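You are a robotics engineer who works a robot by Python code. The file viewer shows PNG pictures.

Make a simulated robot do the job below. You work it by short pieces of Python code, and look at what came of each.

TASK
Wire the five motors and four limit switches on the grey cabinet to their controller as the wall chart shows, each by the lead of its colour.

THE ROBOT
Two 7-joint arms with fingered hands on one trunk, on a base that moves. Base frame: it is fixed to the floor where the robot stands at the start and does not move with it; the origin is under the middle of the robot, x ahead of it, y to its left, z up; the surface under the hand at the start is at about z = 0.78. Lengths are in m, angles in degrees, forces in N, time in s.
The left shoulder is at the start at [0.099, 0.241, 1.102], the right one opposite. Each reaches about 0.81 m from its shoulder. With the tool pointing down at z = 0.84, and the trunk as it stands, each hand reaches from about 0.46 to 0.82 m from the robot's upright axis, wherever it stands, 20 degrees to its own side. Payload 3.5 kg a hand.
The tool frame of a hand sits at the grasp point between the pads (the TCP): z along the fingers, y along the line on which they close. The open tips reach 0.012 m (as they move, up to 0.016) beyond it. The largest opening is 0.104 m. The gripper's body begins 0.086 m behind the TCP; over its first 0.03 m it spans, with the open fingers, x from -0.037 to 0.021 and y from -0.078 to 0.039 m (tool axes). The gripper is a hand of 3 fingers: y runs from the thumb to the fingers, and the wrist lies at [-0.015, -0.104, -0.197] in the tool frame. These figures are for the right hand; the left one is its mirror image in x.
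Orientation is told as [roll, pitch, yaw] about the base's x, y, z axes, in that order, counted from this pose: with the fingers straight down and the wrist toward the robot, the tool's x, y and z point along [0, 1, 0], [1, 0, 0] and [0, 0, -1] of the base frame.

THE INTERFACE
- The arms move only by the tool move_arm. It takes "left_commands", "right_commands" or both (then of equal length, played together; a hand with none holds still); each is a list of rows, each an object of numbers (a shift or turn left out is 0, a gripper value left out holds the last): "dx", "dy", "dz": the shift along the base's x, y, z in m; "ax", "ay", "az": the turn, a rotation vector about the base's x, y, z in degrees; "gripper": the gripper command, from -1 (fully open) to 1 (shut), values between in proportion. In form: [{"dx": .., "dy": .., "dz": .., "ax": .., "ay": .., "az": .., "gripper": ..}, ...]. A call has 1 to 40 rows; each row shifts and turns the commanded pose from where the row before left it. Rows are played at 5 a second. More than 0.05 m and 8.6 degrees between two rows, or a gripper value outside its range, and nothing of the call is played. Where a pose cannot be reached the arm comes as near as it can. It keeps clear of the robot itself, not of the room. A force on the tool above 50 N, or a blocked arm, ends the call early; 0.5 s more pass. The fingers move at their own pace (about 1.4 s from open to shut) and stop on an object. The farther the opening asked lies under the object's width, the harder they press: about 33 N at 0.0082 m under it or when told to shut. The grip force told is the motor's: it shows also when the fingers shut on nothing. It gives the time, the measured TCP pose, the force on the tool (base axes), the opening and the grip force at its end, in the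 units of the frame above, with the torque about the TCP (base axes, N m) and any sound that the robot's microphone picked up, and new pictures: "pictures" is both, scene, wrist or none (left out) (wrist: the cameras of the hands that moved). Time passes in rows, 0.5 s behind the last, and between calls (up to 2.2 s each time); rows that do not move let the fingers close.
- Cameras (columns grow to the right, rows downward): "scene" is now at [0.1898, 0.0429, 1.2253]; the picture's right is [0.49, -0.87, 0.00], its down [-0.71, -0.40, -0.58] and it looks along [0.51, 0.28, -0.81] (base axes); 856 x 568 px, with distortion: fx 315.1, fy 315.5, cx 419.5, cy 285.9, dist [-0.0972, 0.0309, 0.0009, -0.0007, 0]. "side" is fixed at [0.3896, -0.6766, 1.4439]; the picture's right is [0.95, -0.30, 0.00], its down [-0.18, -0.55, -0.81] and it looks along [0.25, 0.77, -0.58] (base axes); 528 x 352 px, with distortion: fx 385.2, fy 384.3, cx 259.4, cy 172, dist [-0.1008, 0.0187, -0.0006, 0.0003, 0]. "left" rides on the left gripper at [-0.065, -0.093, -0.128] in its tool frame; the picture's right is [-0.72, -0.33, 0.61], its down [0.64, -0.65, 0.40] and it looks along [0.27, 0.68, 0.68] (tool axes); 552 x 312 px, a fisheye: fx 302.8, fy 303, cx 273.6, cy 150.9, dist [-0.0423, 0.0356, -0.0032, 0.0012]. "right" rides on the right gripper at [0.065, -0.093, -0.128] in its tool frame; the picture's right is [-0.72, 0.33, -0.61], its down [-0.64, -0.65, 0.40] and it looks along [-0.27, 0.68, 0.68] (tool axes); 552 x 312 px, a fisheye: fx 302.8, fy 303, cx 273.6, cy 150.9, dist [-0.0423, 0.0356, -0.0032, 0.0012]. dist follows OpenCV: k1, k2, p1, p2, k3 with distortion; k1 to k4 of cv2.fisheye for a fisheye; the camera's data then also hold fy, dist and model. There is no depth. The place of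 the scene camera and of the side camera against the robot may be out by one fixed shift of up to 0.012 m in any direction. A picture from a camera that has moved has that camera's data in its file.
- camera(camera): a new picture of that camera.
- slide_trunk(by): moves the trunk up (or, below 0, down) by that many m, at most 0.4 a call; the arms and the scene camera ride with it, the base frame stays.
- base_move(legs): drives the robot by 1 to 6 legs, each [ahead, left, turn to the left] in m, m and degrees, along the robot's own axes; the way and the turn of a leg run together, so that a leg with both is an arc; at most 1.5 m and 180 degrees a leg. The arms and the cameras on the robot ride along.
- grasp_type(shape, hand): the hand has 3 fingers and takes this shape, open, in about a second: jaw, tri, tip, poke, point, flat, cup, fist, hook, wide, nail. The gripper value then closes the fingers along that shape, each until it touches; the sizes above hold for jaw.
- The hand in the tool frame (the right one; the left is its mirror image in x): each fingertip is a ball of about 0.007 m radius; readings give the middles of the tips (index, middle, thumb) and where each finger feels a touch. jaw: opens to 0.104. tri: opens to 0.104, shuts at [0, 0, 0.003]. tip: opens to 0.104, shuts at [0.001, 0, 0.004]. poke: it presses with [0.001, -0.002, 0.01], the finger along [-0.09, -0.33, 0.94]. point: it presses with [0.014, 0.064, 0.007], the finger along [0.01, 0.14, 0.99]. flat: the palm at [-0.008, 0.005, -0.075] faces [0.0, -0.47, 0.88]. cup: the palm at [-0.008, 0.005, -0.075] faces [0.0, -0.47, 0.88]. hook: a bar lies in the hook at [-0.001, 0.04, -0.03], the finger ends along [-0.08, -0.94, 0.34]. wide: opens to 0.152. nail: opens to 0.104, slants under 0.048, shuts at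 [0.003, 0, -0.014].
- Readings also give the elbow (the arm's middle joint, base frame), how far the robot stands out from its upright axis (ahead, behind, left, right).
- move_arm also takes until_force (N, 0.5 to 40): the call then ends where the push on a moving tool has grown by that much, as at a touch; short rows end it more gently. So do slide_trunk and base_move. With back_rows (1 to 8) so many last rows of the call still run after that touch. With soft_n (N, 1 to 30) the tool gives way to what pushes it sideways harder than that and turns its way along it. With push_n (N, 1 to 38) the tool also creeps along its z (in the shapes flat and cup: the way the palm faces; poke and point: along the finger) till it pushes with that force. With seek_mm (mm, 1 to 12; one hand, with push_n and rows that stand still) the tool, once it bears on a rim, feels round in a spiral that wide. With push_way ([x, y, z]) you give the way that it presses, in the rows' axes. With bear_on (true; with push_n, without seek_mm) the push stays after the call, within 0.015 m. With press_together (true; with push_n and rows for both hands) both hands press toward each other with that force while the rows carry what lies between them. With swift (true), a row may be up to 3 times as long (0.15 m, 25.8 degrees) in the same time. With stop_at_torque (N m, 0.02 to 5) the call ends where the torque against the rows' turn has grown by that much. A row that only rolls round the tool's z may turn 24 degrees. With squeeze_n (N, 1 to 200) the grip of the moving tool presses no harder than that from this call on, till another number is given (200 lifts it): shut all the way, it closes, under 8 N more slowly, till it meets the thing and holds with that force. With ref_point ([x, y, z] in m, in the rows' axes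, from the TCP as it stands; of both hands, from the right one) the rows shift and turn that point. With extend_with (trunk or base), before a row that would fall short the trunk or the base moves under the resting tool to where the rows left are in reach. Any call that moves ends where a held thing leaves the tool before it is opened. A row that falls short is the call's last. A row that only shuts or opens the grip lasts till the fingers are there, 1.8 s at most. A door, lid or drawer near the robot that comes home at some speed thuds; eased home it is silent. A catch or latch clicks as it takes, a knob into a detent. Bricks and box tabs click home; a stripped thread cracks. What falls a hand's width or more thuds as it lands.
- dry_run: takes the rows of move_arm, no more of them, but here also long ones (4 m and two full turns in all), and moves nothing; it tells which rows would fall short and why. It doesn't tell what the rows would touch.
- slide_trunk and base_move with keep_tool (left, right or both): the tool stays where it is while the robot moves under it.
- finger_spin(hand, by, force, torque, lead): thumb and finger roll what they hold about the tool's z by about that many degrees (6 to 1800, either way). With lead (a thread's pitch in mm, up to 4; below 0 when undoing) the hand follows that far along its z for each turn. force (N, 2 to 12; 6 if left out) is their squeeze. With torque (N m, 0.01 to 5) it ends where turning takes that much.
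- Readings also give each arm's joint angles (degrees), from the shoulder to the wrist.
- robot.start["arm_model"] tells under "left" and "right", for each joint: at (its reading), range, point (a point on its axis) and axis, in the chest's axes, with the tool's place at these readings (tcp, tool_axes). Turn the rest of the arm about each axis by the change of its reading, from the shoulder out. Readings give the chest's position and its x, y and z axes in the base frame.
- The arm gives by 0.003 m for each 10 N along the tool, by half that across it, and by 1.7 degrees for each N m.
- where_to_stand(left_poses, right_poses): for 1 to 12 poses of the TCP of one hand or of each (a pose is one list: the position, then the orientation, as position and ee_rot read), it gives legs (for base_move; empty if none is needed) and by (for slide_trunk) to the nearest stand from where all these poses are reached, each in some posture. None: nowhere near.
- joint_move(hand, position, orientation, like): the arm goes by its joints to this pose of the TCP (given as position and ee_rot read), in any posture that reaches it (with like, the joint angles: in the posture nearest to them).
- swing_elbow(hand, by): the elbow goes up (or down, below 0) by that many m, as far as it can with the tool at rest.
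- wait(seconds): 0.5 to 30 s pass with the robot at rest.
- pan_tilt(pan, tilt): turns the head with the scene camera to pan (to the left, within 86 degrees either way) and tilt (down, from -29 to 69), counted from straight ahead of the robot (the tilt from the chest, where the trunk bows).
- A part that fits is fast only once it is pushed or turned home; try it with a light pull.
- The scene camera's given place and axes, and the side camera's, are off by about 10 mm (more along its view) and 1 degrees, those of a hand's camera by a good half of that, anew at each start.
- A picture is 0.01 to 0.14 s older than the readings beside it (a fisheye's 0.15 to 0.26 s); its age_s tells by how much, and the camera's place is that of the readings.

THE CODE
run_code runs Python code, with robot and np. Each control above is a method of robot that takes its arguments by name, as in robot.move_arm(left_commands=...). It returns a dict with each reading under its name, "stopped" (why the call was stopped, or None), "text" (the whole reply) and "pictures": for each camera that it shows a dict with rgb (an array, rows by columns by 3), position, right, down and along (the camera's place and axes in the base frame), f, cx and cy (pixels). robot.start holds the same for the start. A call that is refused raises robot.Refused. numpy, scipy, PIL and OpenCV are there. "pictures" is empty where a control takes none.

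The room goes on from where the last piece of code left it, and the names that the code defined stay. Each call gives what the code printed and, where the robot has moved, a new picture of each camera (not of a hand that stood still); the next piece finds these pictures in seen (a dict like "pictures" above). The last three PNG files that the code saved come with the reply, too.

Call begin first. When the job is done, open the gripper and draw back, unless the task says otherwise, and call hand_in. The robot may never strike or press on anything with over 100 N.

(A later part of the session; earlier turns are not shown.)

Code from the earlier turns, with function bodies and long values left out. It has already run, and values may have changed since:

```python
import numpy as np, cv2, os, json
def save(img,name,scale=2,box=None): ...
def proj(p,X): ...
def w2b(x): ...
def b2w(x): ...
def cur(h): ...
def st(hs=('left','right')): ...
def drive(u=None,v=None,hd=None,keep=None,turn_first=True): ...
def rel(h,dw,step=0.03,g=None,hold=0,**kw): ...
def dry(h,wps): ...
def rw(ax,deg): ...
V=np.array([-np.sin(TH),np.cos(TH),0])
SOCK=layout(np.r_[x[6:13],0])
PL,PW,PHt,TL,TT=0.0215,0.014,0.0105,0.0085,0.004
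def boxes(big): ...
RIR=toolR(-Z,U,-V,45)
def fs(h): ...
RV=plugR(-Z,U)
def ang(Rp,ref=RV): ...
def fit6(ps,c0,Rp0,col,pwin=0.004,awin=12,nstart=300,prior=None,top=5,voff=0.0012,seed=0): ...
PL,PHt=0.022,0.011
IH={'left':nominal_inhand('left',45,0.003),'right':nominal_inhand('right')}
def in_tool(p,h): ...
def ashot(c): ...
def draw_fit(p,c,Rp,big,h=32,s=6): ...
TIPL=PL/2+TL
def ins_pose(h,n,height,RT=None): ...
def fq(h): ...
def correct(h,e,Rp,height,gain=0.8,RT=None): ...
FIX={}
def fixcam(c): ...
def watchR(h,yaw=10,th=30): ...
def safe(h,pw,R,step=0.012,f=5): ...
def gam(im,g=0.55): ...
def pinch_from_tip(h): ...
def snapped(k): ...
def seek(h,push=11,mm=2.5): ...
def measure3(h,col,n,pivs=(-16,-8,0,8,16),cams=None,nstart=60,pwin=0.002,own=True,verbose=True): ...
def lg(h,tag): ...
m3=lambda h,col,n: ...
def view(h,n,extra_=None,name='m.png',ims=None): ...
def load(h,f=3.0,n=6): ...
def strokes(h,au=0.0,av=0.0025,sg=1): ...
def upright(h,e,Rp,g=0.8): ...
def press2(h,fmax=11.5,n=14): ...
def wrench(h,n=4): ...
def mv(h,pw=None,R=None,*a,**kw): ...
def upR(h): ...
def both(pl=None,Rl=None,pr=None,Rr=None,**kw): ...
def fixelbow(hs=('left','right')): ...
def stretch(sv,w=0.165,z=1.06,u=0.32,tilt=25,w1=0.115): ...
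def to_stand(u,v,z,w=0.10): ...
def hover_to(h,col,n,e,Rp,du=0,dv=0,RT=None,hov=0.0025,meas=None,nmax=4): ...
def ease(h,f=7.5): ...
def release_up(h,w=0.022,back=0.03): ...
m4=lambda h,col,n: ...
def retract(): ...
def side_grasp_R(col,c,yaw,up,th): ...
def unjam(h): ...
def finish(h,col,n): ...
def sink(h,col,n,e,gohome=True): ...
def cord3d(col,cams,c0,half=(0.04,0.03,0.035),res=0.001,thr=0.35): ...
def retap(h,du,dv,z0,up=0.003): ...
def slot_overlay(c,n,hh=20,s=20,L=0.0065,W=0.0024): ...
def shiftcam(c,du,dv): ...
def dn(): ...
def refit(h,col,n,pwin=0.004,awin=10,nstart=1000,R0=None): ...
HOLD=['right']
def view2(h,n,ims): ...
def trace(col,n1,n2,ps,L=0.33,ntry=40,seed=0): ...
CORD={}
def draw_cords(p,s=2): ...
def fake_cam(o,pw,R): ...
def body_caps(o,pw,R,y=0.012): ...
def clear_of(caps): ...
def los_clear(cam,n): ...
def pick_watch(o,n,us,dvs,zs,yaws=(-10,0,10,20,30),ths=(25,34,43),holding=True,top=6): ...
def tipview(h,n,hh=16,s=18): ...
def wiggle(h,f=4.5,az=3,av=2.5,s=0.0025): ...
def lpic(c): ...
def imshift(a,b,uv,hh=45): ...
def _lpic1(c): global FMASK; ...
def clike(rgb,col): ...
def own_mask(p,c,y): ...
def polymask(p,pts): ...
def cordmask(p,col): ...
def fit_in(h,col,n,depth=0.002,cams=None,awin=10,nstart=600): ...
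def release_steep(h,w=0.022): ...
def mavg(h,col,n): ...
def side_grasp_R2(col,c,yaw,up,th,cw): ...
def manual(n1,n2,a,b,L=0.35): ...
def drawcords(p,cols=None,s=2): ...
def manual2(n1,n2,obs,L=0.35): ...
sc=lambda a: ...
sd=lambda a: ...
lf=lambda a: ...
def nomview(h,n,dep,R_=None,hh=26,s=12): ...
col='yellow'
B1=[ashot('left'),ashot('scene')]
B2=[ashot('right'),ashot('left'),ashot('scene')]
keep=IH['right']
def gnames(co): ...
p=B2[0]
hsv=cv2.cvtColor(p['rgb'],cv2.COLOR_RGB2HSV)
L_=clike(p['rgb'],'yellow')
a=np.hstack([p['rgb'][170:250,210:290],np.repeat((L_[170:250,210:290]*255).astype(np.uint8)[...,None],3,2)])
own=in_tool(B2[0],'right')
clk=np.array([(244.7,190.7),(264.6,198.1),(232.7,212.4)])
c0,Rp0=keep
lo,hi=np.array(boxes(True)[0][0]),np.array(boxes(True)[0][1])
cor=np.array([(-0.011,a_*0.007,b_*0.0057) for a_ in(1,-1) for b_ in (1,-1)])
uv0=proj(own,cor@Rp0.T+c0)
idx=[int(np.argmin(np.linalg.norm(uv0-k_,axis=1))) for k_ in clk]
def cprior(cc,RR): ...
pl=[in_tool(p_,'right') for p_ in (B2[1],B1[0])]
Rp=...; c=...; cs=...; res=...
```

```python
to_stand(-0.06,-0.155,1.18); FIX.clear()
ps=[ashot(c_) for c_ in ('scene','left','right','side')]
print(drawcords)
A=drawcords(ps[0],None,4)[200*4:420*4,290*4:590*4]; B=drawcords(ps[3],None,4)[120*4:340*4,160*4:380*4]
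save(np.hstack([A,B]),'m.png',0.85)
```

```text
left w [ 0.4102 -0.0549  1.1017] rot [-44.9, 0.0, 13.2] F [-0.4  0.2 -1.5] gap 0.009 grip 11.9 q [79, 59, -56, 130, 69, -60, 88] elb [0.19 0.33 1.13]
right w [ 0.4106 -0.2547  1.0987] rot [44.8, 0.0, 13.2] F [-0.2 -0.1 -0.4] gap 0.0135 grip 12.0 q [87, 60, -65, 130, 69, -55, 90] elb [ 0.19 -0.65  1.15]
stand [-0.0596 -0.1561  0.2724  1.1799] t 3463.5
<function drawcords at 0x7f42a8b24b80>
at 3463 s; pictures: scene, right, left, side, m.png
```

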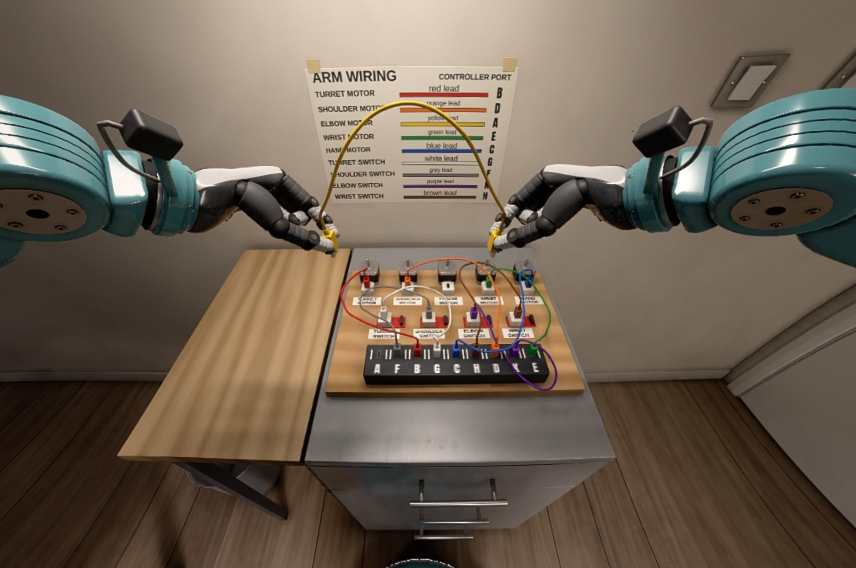

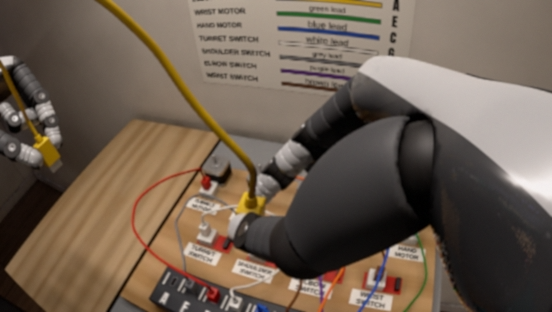

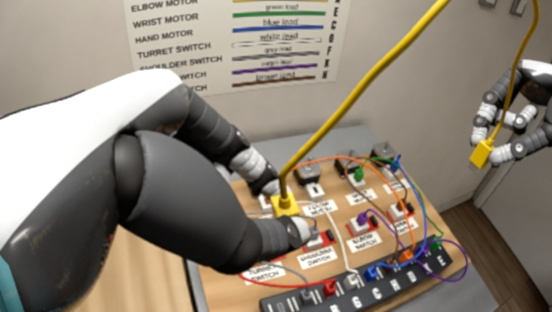

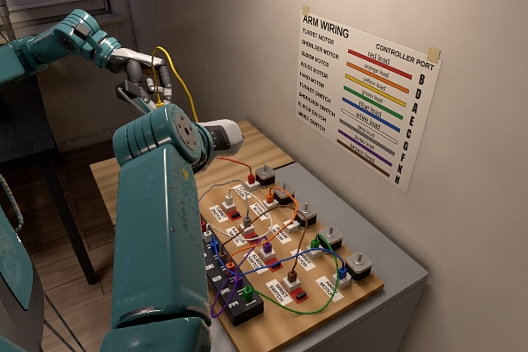

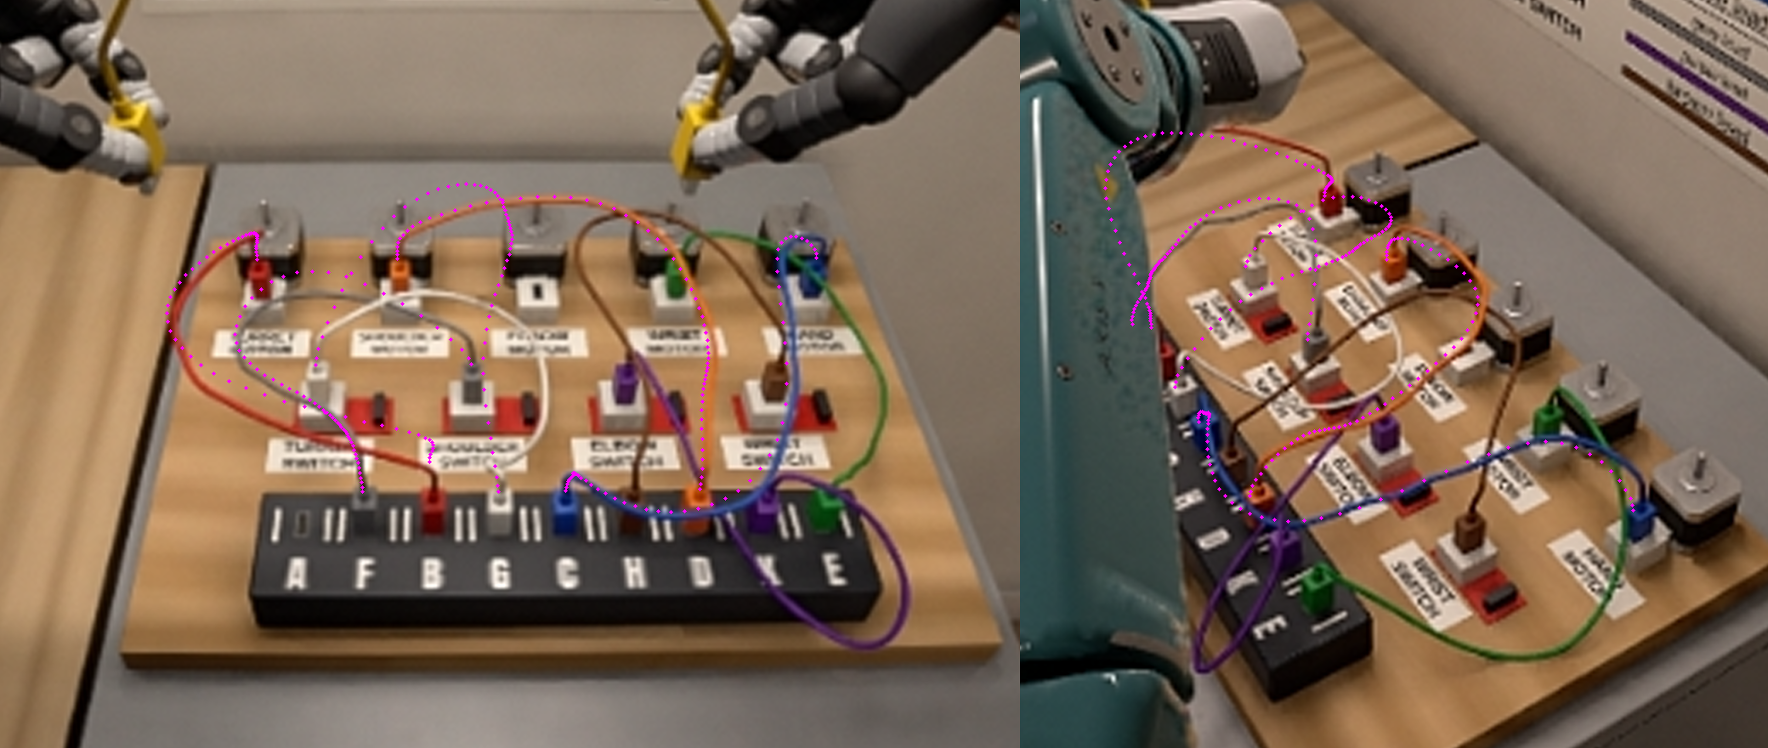

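```python
scx=lambda a:np.array(a)/3.4+[290,200]; sdx=lambda a:(np.array(a)-[1020,0])/3.4+[160,120]
CORD['white']=manual2('ts','G',[(ps[0],scx([(318,365),(325,335),(370,305),(420,292),(480,300),(530,335),(546,385),(540,435),(515,462),(498,470),(500,490)])),(ps[3],sdx([(1255,260),(1262,240),(1290,232),(1340,255),(1385,310),(1402,360),(1380,395),(1320,405),(1250,390),(1200,365),(1183,358),(1183,385)]))])
CORD['brown']=manual2('ws','H',[(ps[0],scx([(775,365),(778,335),(745,280),(700,235),(650,213),(600,222),(578,255),(590,300),(625,345),(640,400),(637,470),(632,495)])),(ps[3],sdx([(1470,515),(1478,480),(1500,410),(1518,350),(1500,305),(1450,290),(1400,300),(1340,340),(1280,385),(1235,425),(1232,455)]))])
CORD['red']=manual2('tm','B',[(ps[0],scx([(260,265),(257,235),(215,255),(175,310),(185,370),(230,405),(310,435),(400,455),(432,470),(433,490)])),(ps[2],[(205,180),(200,170),(170,176),(140,198),(133,220),(145,247),(175,272),(210,287),(213,293)])])
print('orange',(CORD['orange'][2:-2:3]*1e3).round(0).tolist())
A=drawcords(ps[0],None,4)[200*4:420*4,290*4:590*4]; B=drawcords(ps[3],None,4)[120*4:340*4,160*4:380*4]
save(np.hstack([A,B]),'m.png',0.85)
h='right'; o='left'; n='em'; RT=rw(V,-3)@RV
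pw,R=ins_pose(h,n,0.012,RT); print(pw,np.degrees(np.arcsin(-R[2,2])))
for du,dv,dz in ((0,0,-0.017),(0,0,0),(0,0,0.02),(0,0,0.05),(-0.02,0,0.02),(-0.03,0,0.05),(-0.03,0,0.08),(0,0,0.08),(0.03,0,0.03),(0.03,0,0.06)):
    print(du,dv,dz,clear_of(body_caps(h,pw+[du,dv,dz],R)))
```

```text
manual [15, 16, 19] len 0.363
[[531.0, -94.0, 865.0], [555.0, -120.0, 870.0], [586.0, -160.0, 851.0], [580.0, -205.0, 827.0], [533.0, -223.0, 828.0], [475.0, -215.0, 856.0], [447.0, -209.0, 883.0], [431.0, -196.0, 881.0]]
manual [15, 15, 15] len 0.360
[[534.0, -355.0, 863.0], [555.0, -343.0, 878.0], [577.0, -323.0, 890.0], [605.0, -299.0, 891.0], [603.0, -264.0, 897.0], [555.0, -239.0, 910.0], [486.0, -252.0, 909.0], [438.0, -259.0, 886.0]]
manual [7, 7, 7] len 0.355
[[612.0, -45.0, 867.0], [597.0, -52.0, 887.0], [581.0, -51.0, 900.0], [551.0, -39.0, 915.0], [499.0, -27.0, 925.0], [446.0, -49.0, 921.0], [424.0, -117.0, 908.0], [424.0, -153.0, 884.0]]
orange [[617.0, -133.0, 856.0], [618.0, -135.0, 865.0], [619.0, -143.0, 874.0], [622.0, -161.0, 882.0], [624.0, -188.0, 889.0], [621.0, -220.0, 896.0], [612.0, -248.0, 901.0], [593.0, -269.0, 905.0], [569.0, -284.0, 907.0], [544.0, -293.0, 907.0], [523.0, -298.0, 905.0], [505.0, -300.0, 903.0], [492.0, -300.0, 900.0], [481.0, -298.0, 899.0], [473.0, -296.0, 899.0], [465.0, -293.0, 898.0], [454.0, -291.0, 894.0], [442.0, -291.0, 886.0], [431.0, -291.0, 876.0]]
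[ 0.6147 -0.2268  0.8617] 47.4415057708715
0 0 -0.017 {'blue': 9, 'orange': -11, 'grey': 71, 'white': 23, 'red': 166, 'brown': -17}
0 0 0 {'blue': 25, 'orange': -12, 'grey': 72, 'white': 33, 'red': 166, 'brown': -6}
0 0 0.02 {'blue': 44, 'orange': 0, 'grey': 77, 'white': 48, 'red': 163, 'brown': -7}
0 0 0.05 {'blue': 73, 'orange': 6, 'grey': 91, 'white': 73, 'red': 163, 'brown': 7}
-0.02 0 0.02 {'blue': 44, 'orange': -8, 'grey': 66, 'white': 45, 'red': 151, 'brown': -1}
-0.03 0 0.05 {'blue': 72, 'orange': 14, 'grey': 75, 'white': 73, 'red': 147, 'brown': -2}
-0.03 0 0.08 {'blue': 98, 'orange': 38, 'grey': 95, 'white': 99, 'red': 157, 'brown': 25}
0 0 0.08 {'blue': 103, 'orange': 34, 'grey': 108, 'white': 99, 'red': 168, 'brown': 32}
0.03 0 0.03 {'blue': 57, 'orange': -9, 'grey': 100, 'white': 69, 'red': 167, 'brown': 8}
0.03 0 0.06 {'blue': 86, 'orange': 15, 'grey': 113, 'white': 91, 'red': 169, 'brown': 29}
at 3463 s; pictures: m.png
```

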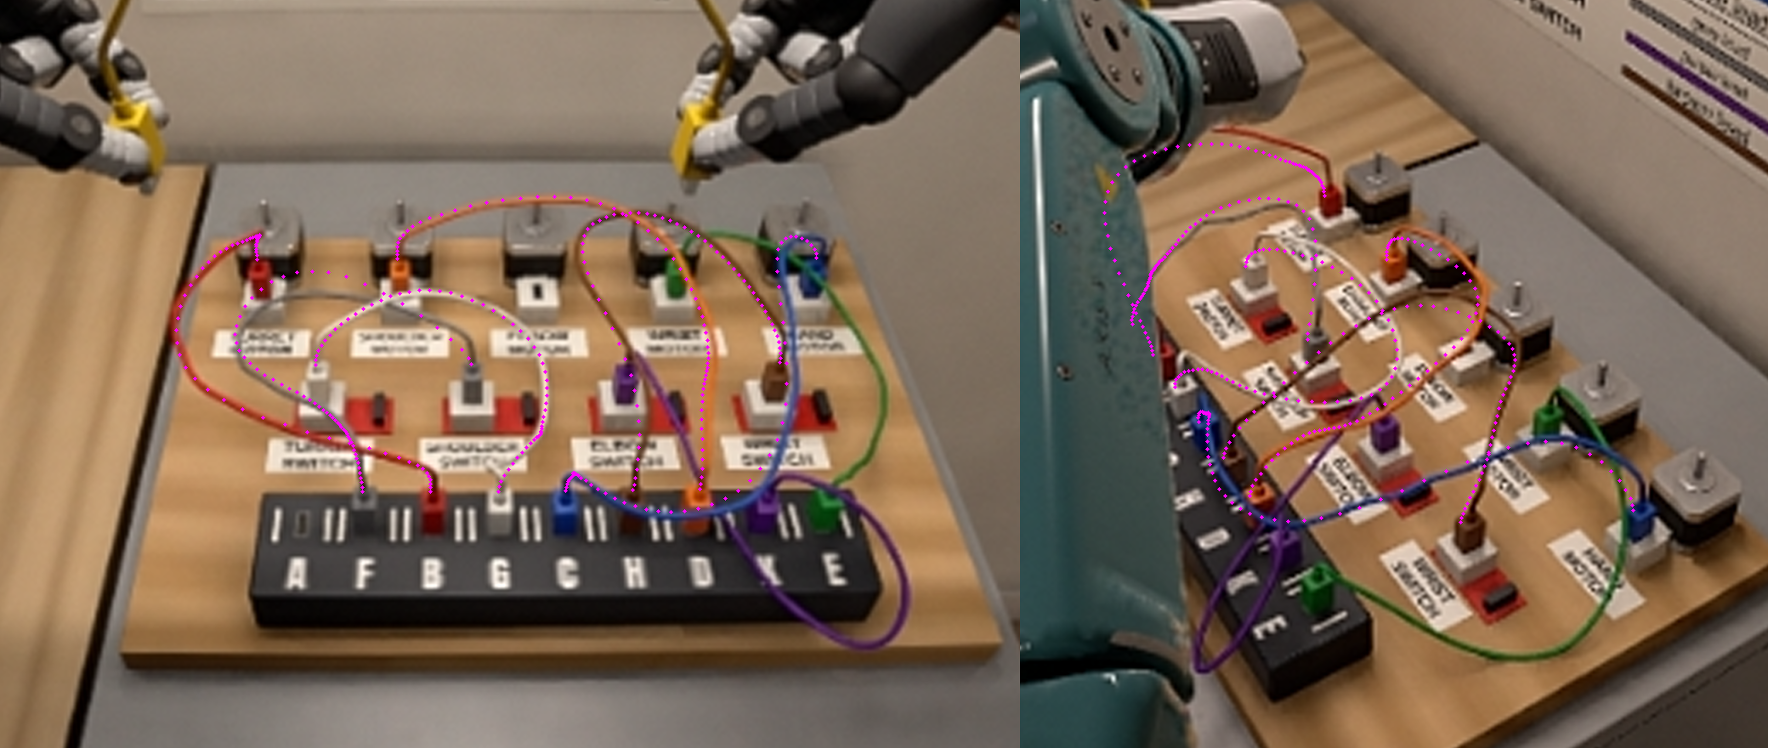

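```python
h='left'; o='right'; n='A'
pw,R=ins_pose(h,n,0.012); print(pw,np.degrees(np.arcsin(-R[2,2])))
for du,dv,dz in ((0,0,-0.02),(0,0,0),(-0.02,0,0.005),(-0.035,0,0.005),(-0.035,0,0.04),(-0.045,0,0.06),(-0.045,0,0.1)):
    print(du,dv,dz,clear_of(body_caps(h,pw+[du,dv,dz],R)))
res=pick_watch('right','A',(-0.05,-0.04,-0.03,-0.02,-0.01),(0.06,0.07,0.08,0.09),(0.885,0.895,0.905),yaws=(-40,-30,-20,-10),ths=(25,34,43),holding=True)
```

```text
[ 0.4278 -0.0848  0.8762] 49.83386743106189
0 0 -0.02 {'blue': 126, 'orange': 167, 'grey': 20, 'white': 69, 'red': -2, 'brown': 159}
0 0 0 {'blue': 125, 'orange': 170, 'grey': 16, 'white': 75, 'red': -12, 'brown': 159}
-0.02 0 0.005 {'blue': 128, 'orange': 189, 'grey': 26, 'white': 95, 'red': -8, 'brown': 162}
-0.035 0 0.005 {'blue': 130, 'orange': 197, 'grey': 33, 'white': 97, 'red': 4, 'brown': 163}
-0.035 0 0.04 {'blue': 136, 'orange': 200, 'grey': 45, 'white': 105, 'red': 11, 'brown': 168}
-0.045 0 0.06 {'blue': 145, 'orange': 206, 'grey': 62, 'white': 116, 'red': 30, 'brown': 175}
-0.045 0 0.1 {'blue': 164, 'orange': 218, 'grey': 91, 'white': 138, 'red': 59, 'brown': 188}
(217, [0.397, -0.147, 0.885], -40, 34, [185.0, 259.0], np.float64(0.217), 47, 50, {'blue': 36, 'orange': 89, 'grey': 20, 'white': 24, 'red': 7, 'brown': 60}, {'blue': 124, 'orange': 189, 'grey': 29, 'white': 92, 'red': 41, 'brown': 157})
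(219, [0.397, -0.147, 0.885], -40, 25, [200.0, 269.0], np.float64(0.219), 42, 39, {'blue': 33, 'orange': 86, 'grey': 16, 'white': 23, 'red': 7, 'brown': 58}, {'blue': 121, 'orange': 185, 'grey': 29, 'white': 90, 'red': 44, 'brown': 153})
(220, [0.397, -0.157, 0.885], -40, 34, [173.0, 264.0], np.float64(0.22), 46, 63, {'blue': 31, 'orange': 80, 'grey': 27, 'white': 20, 'red': 9, 'brown': 52}, {'blue': 121, 'orange': 185, 'grey': 28, 'white': 90, 'red': 40, 'brown': 153})
(222, [0.397, -0.147, 0.885], -30, 34, [191.0, 246.0], np.float64(0.222), 46, 43, {'blue': 30, 'orange': 82, 'grey': 20, 'white': 21, 'red': 5, 'brown': 55}, {'blue': 119, 'orange': 182, 'grey': 27, 'white': 88, 'red': 39, 'brown': 150})
(223, [0.387, -0.147, 0.885], -40, 34, [183.0, 249.0], np.float64(0.223), 45, 51, {'blue': 44, 'orange': 93, 'grey': 28, 'white': 31, 'red': 17, 'brown': 65}, {'blue': 125, 'orange': 190, 'grey': 30, 'white': 93, 'red': 43, 'brown': 157})
(224, [0.397, -0.147, 0.885], -30, 25, [206.0, 255.0], np.float64(0.224), 41, 28, {'blue': 26, 'orange': 77, 'grey': 16, 'white': 19, 'red': 5, 'brown': 52}, {'blue': 115, 'orange': 176, 'grey': 27, 'white': 85, 'red': 42, 'brown': 146})
at 3463 s; pictures: none, as the robot has not moved
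```

```python
Rw=watchR('right',-40,34); pwr=np.array([0.390,-0.150,0.888])
print(dry('right',[((0.37,-0.19,0.98),Rw),(pwr,Rw)])['text'][:120]); print(dry('left',[((0.38,-0.07,0.98),R),((0.385,pw[1],0.884),R),(pw,R),(pw-[0,0,0.022],R)])['text'][:120])
both((0.38,-0.07,0.98),R,(0.37,-0.20,0.98),Rw,step=0.015,astep=4)
print(safe('left',(0.383,pw[1],0.886),R,f=3), safe('right',(0.375,-0.17,0.90),Rw,f=3))
print(safe('left',(pw[0],pw[1],0.882),R,f=3,step=0.006), safe('right',pwr,Rw,f=3,step=0.008)); rel('left',(0,0,-0.004),hold=3); st(); fs('left')
```

```text
right hand would fall short: row 1, 2, 3 (row 1: joint 4 at its end (1 is at the shoulder); short by 0.009 m and 3.0 deg
every row is in reach
left fingertips at the last pose, as now bent (base frame): [[0.446, 0.016, 0.852], [0.418, 0.057,
!! left off by [0.0162 0.0102 0.0657] 4.5
!! right off by [ 0.0254 -0.0293  0.0699] 23.6
!! left off by [0.0138 0.0079 0.0535] 3.2
!! right off by [ 0.0254 -0.0285  0.0689] 23.6
!! left off by [0.0101 0.0065 0.0447] 3.0
!! right off by [ 0.0262 -0.028   0.0647] 22.7
Traceback (most recent call last):
  File "code370", line 3, in <module>
    both((0.38,-0.07,0.98),R,(0.37,-0.20,0.98),Rw,step=0.015,astep=4)
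    ~~~~^^^^^^^^^^^^^^^^^^^^^^^^^^^^^^^^^^^^^^^^^^^^^^^^^^^^^^^^^^^^^
  File "code177", line 8, in both
    raise RuntimeError('both: %s fell short'%bad)
RuntimeError: both: ['left', 'right'] fell short
at 3466 s; pictures: scene, right, left, side
```

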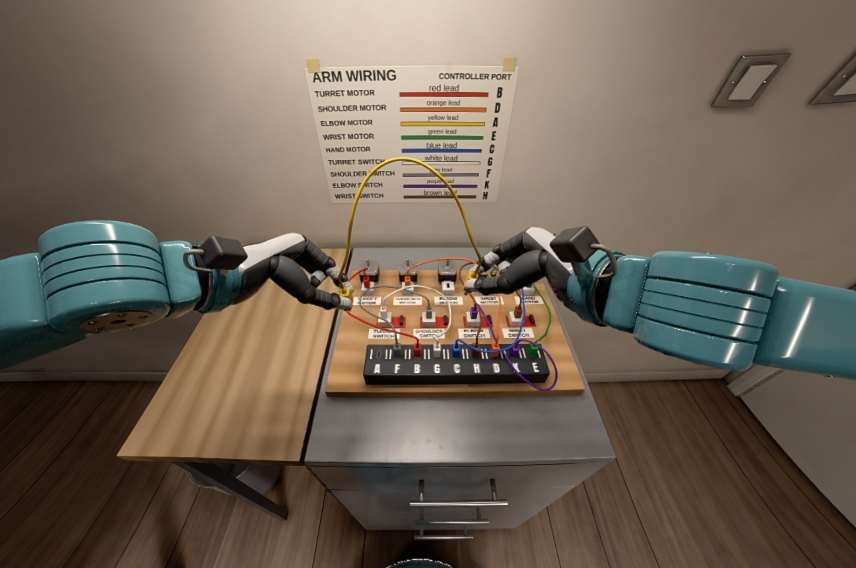

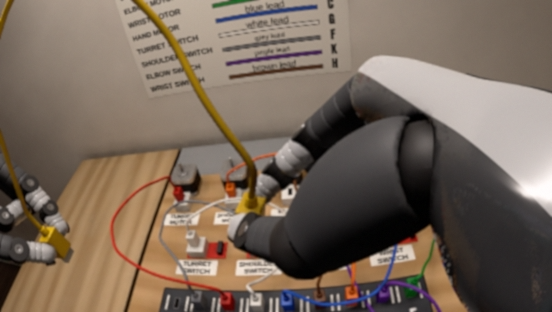

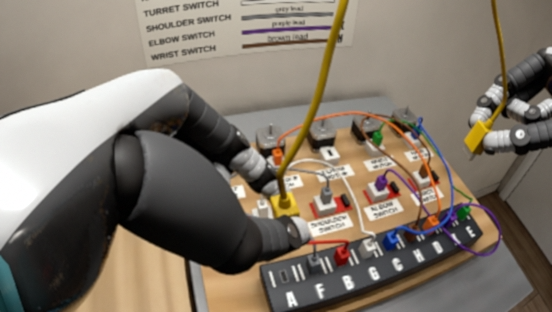

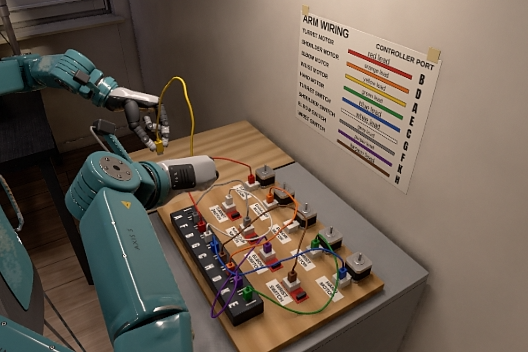

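```python
drive(-0.115,-0.125,0); st()
print(dry('right',[((0.37,-0.20,0.98),Rw),((0.375,-0.17,0.90),Rw),(pwr,Rw)])['text'][:160]); print(dry('left',[((0.38,-0.07,0.98),R),((0.385,pw[1],0.884),R),(pw,R),(pw-[0,0,0.022],R)])['text'][:120])
```

```text
left w [ 0.3347 -0.0339  1.0266] rot [-42.2, -0.5, 16.7] F [ 0.4 -0.7  0.6] gap 0.009 grip 12.4 q [69, 58, -60, 138, 48, -61, 98] elb [0.12 0.36 1.1 ]
right w [ 0.341  -0.198   1.0445] rot [50.0, -0.7, -4.8] F [-0.1 -0.4  0.3] gap 0.012 grip 12.1 q [76, 53, -70, 144, 31, -72, 126] elb [ 0.15 -0.59  1.1 ]
stand [-0.1122 -0.1258 -0.1276  1.1801] t 3467.8
every row is in reach
right fingertips at the last pose, as now bent (base frame): [[0.425, -0.058, 0.888], [0.387, -0.103, 0.916], [0.403, -0.049, 0.887]]
every row is in reach
left fingertips at the last pose, as now bent (base frame): [[0.447, 0.016, 0.852], [0.42, 0.057,
at 3468 s; pictures: scene, right, left, side
```

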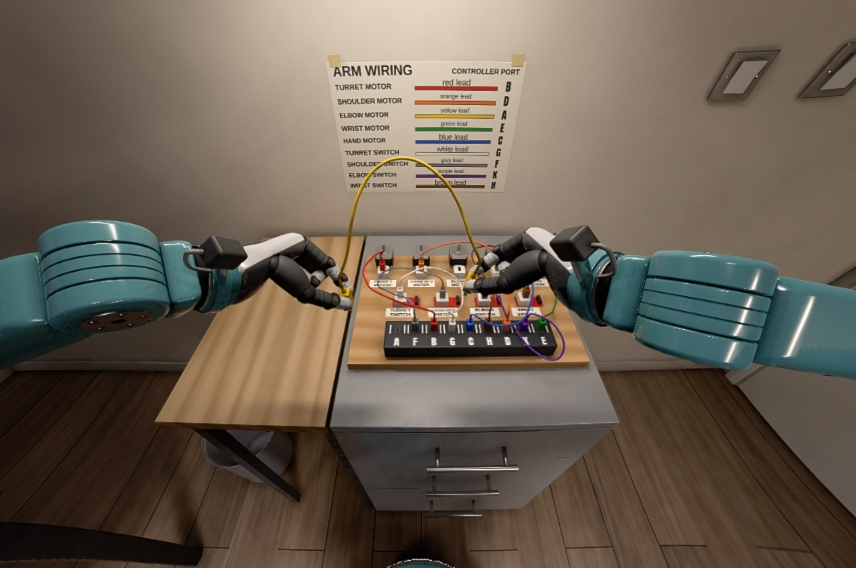

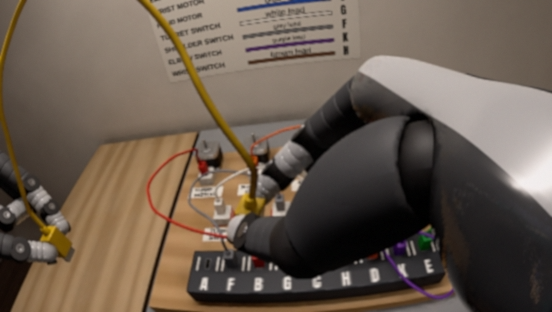

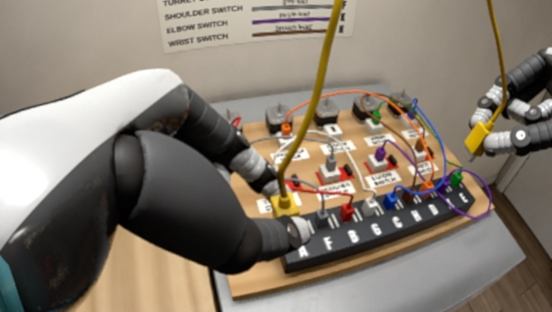

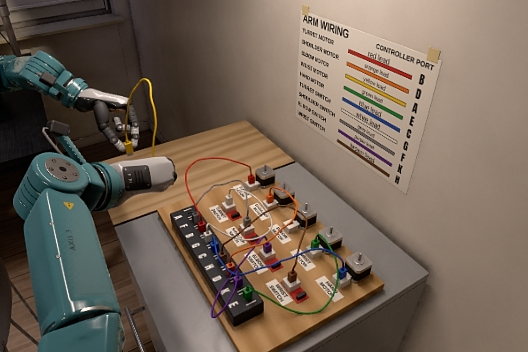

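```python
both((0.38,-0.07,0.98),R,(0.37,-0.20,0.98),Rw,step=0.015,astep=4)
a_=safe('left',(0.383,pw[1],0.886),R,f=3); b_=safe('right',(0.375,-0.17,0.90),Rw,f=3); print(a_,b_)
if a_ and b_:
    print(safe('left',(pw[0],pw[1],0.882),R,f=3,step=0.006), safe('right',pwr,Rw,f=3,step=0.008)); rel('left',(0,0,-0.004),hold=3)
st(); fs('left')
HOLD[:]=[h]; fixcam(o); view(h,n); save(tipview(h,n),'b.png',1)
```

```text
True True
True True
left w [ 0.4273 -0.0872  0.8782] rot [-40.1, -0.9, 18.4] F [ 0.4 -0.4 -0.8] gap 0.0082 grip 11.6 q [60, 38, -71, 107, 28, -47, 94] elb [0.16 0.28 1.02]
right w [ 0.392  -0.1495  0.8889] rot [56.0, 0.0, -26.7] F [-0.2 -0.4 -0.2] gap 0.0123 grip 11.7 q [56, 30, -85, 119, -13, -81, 150] elb [ 0.16 -0.49  0.99]
stand [-0.1124 -0.1256 -0.1276  1.1796] t 3483.3
left p [ 0.4273 -0.0872  0.8782] F [-0.  -0.2  0.1] gap 0.0082 grip 11.6 tips [-0.0013, 0.0101, 0.0033] [0.0003, -0.0141, 0.0028] touch [[-0.0016, 0.0054, 0.004], None, [0.0002, -0.0092, 0.0026]]
fix right 6 [ 1.5  0.2 -0.6]
at 3483 s; pictures: scene, right, left, side, m.png, b.png
```

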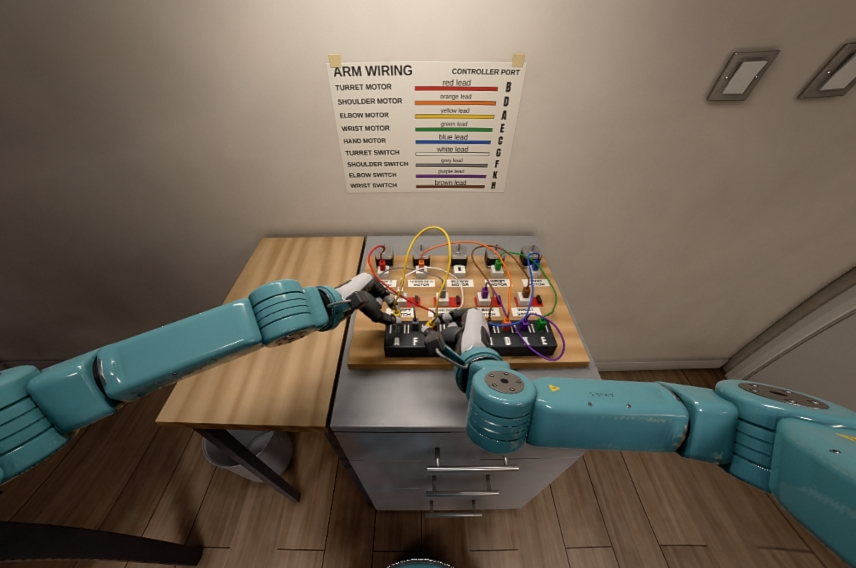

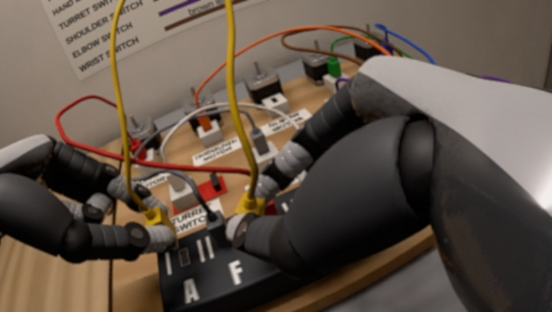

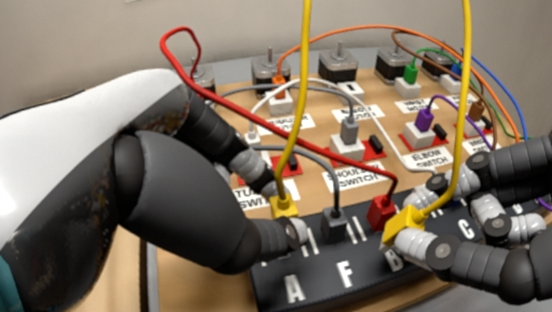

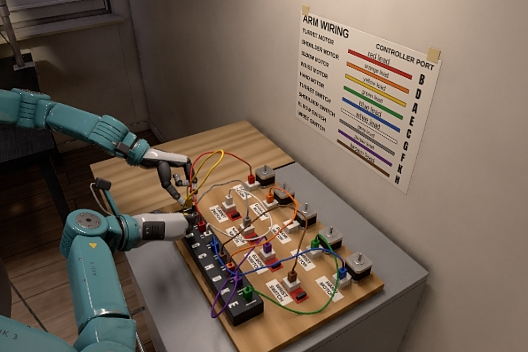

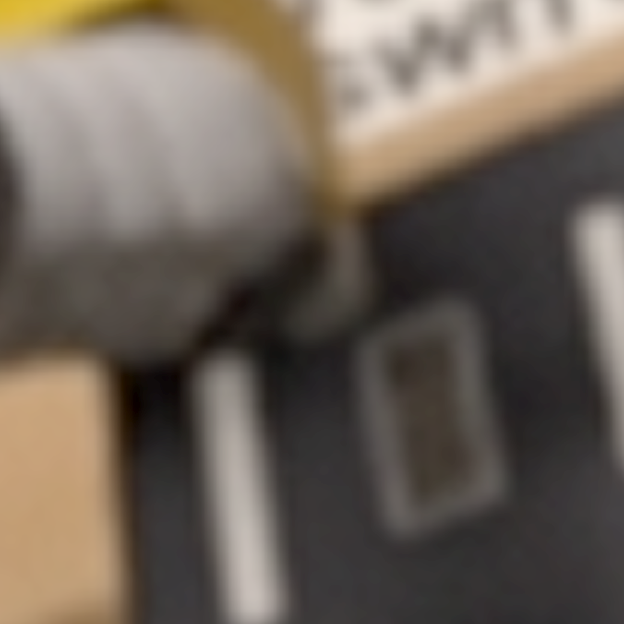

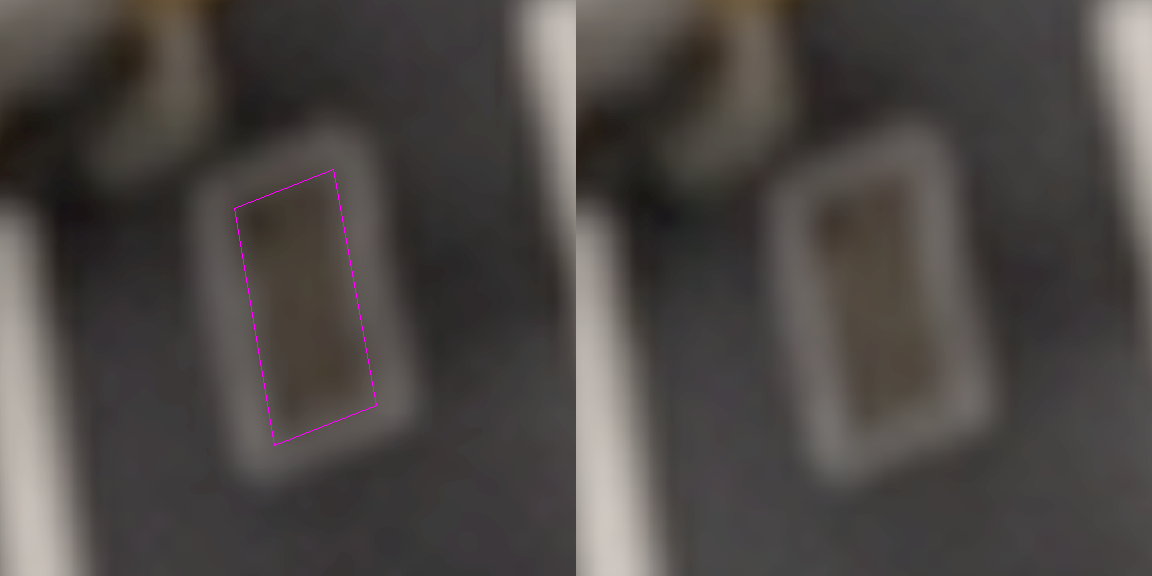

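```python
IH0=IH[h]; tp,tR=cur(h); print('kin tip',((b2w(tp+tR@(IH0[0]+IH0[1][:,0]*TIPL))-SOCK[n])*1e3).round(1),ang(tR@IH0[1]))
e,Rp,ims=m3(h,col,n); view(h,n,ims=ims)
```

```text
kin tip [-0.5 -2.4 14. ] [ 0.1 -0.1 -0.3]
left A tip [-1.1 -1.1 15.1] top [ 1.2 -0.8 45.5] ang [-0.5  4.2  2.2] pinch 25.1 [-1, 5, 11] [(0.142, -0.5), (0.135, -0.6)]
at 3483 s; pictures: m.png
```

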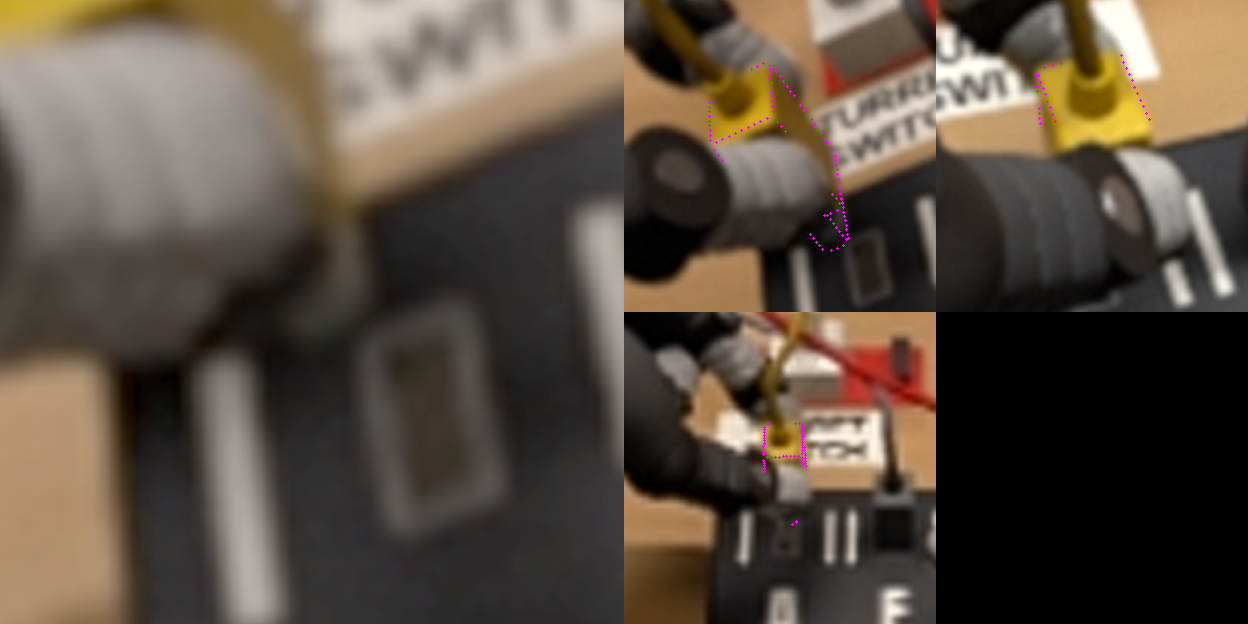

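```python
correct(h,e*[.8,.9,1],Rp,0.003,gain=0.5); rel(h,(0,0,0),hold=2); fq(h)
e,Rp,ims=m3(h,col,n); view(h,n,ims=ims); save(tipview(h,n),'b.png',1)
```

```text
[ 0.429  -0.0865  0.8663] F [-0.1 -0.3 -0.1] gap 0.0082 grip 11.7 x -0.0013 0.0003 
left A tip [ 0.3 -0.4  2.7] top [ 1.7 -1.2 33.2] ang [1.6 2.6 0.9] pinch 24.7 [-1, 5, 10] [(0.181, 1.6), (0.177, -1.1)]
at 3485 s; pictures: scene, left, side, m.png, b.png
```

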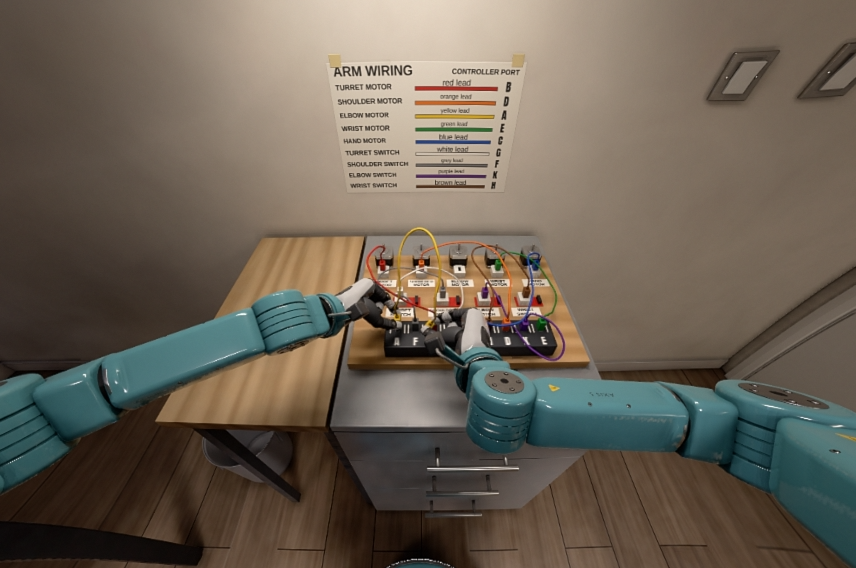

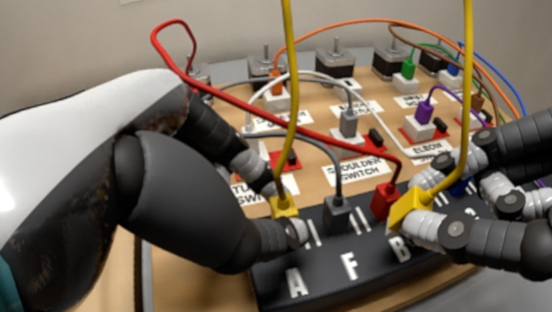

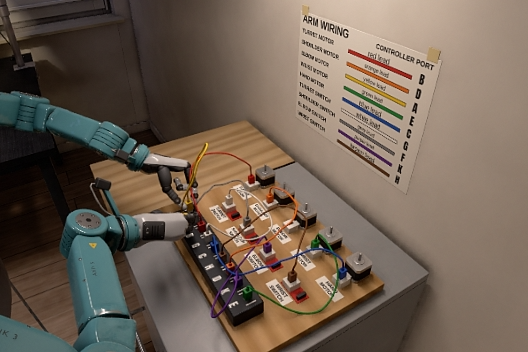

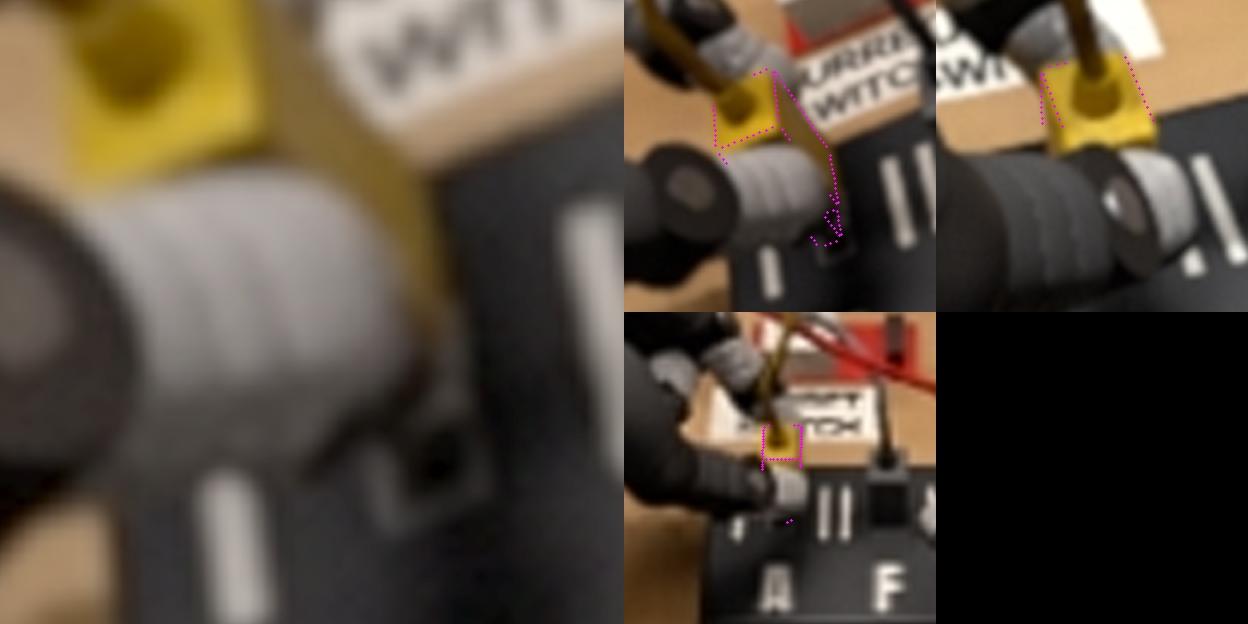

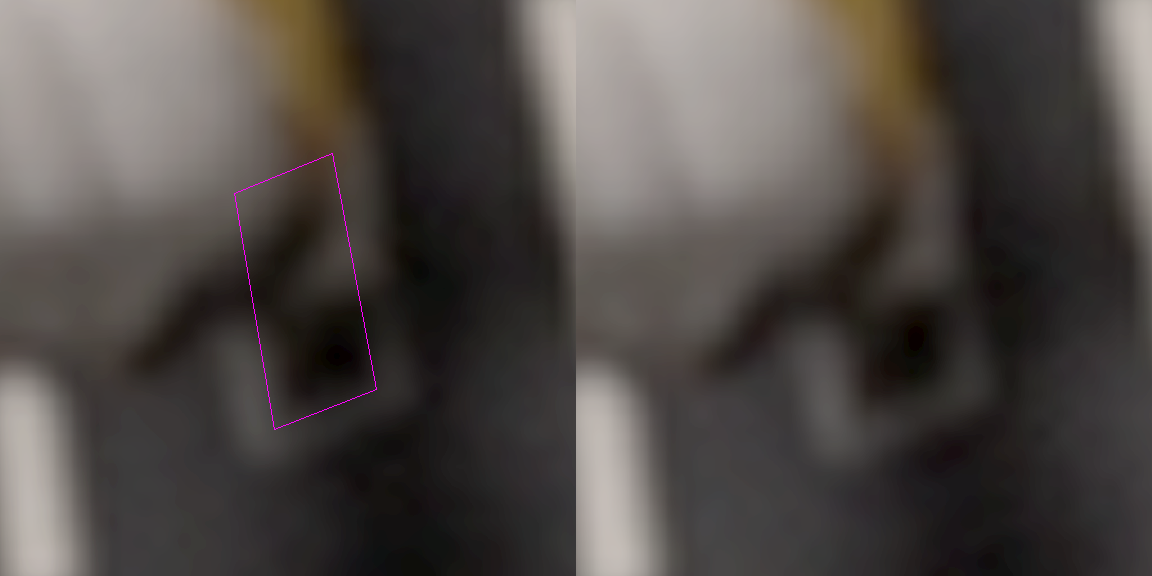

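```python
Rw2=watchR('right',-15,34); pwr2=np.array([0.396,-0.152,0.890])
print(clear_of(body_caps('right',pwr2,Rw2)), proj(fake_cam('right',pwr2,Rw2),w2b(SOCK['A'])))
print(safe('right',pwr2,Rw2,f=3,step=0.006)); rel('right',(0,0,0),hold=3); fixcam(o)
e,Rp,ims=m3(h,col,n); view(h,n,ims=ims)
tp,tR=cur(h); save(np.hstack([tipview(h,n),gam(draw_fit(lpic(o)[1],tp+tR@IH[h][0],tR@IH[h][1],True,24,12),0.7)]),'b.png',0.9)
```

```text
{'blue': 25, 'orange': 69, 'grey': 31, 'white': 13, 'red': 5, 'brown': 46} [[199.7139 230.8627]]
True
fix right 2 [-0.3 -0.  -0.3]
left A tip [ 0.6 -0.9  3.4] top [ 0.9 -1.4 33.9] ang [1.  0.7 0.2] pinch 23.5 [-1, 6, 6] [(0.224, 1.0), (0.214, 1.4)]
at 3488 s; pictures: scene, right, side, m.png, b.png
```

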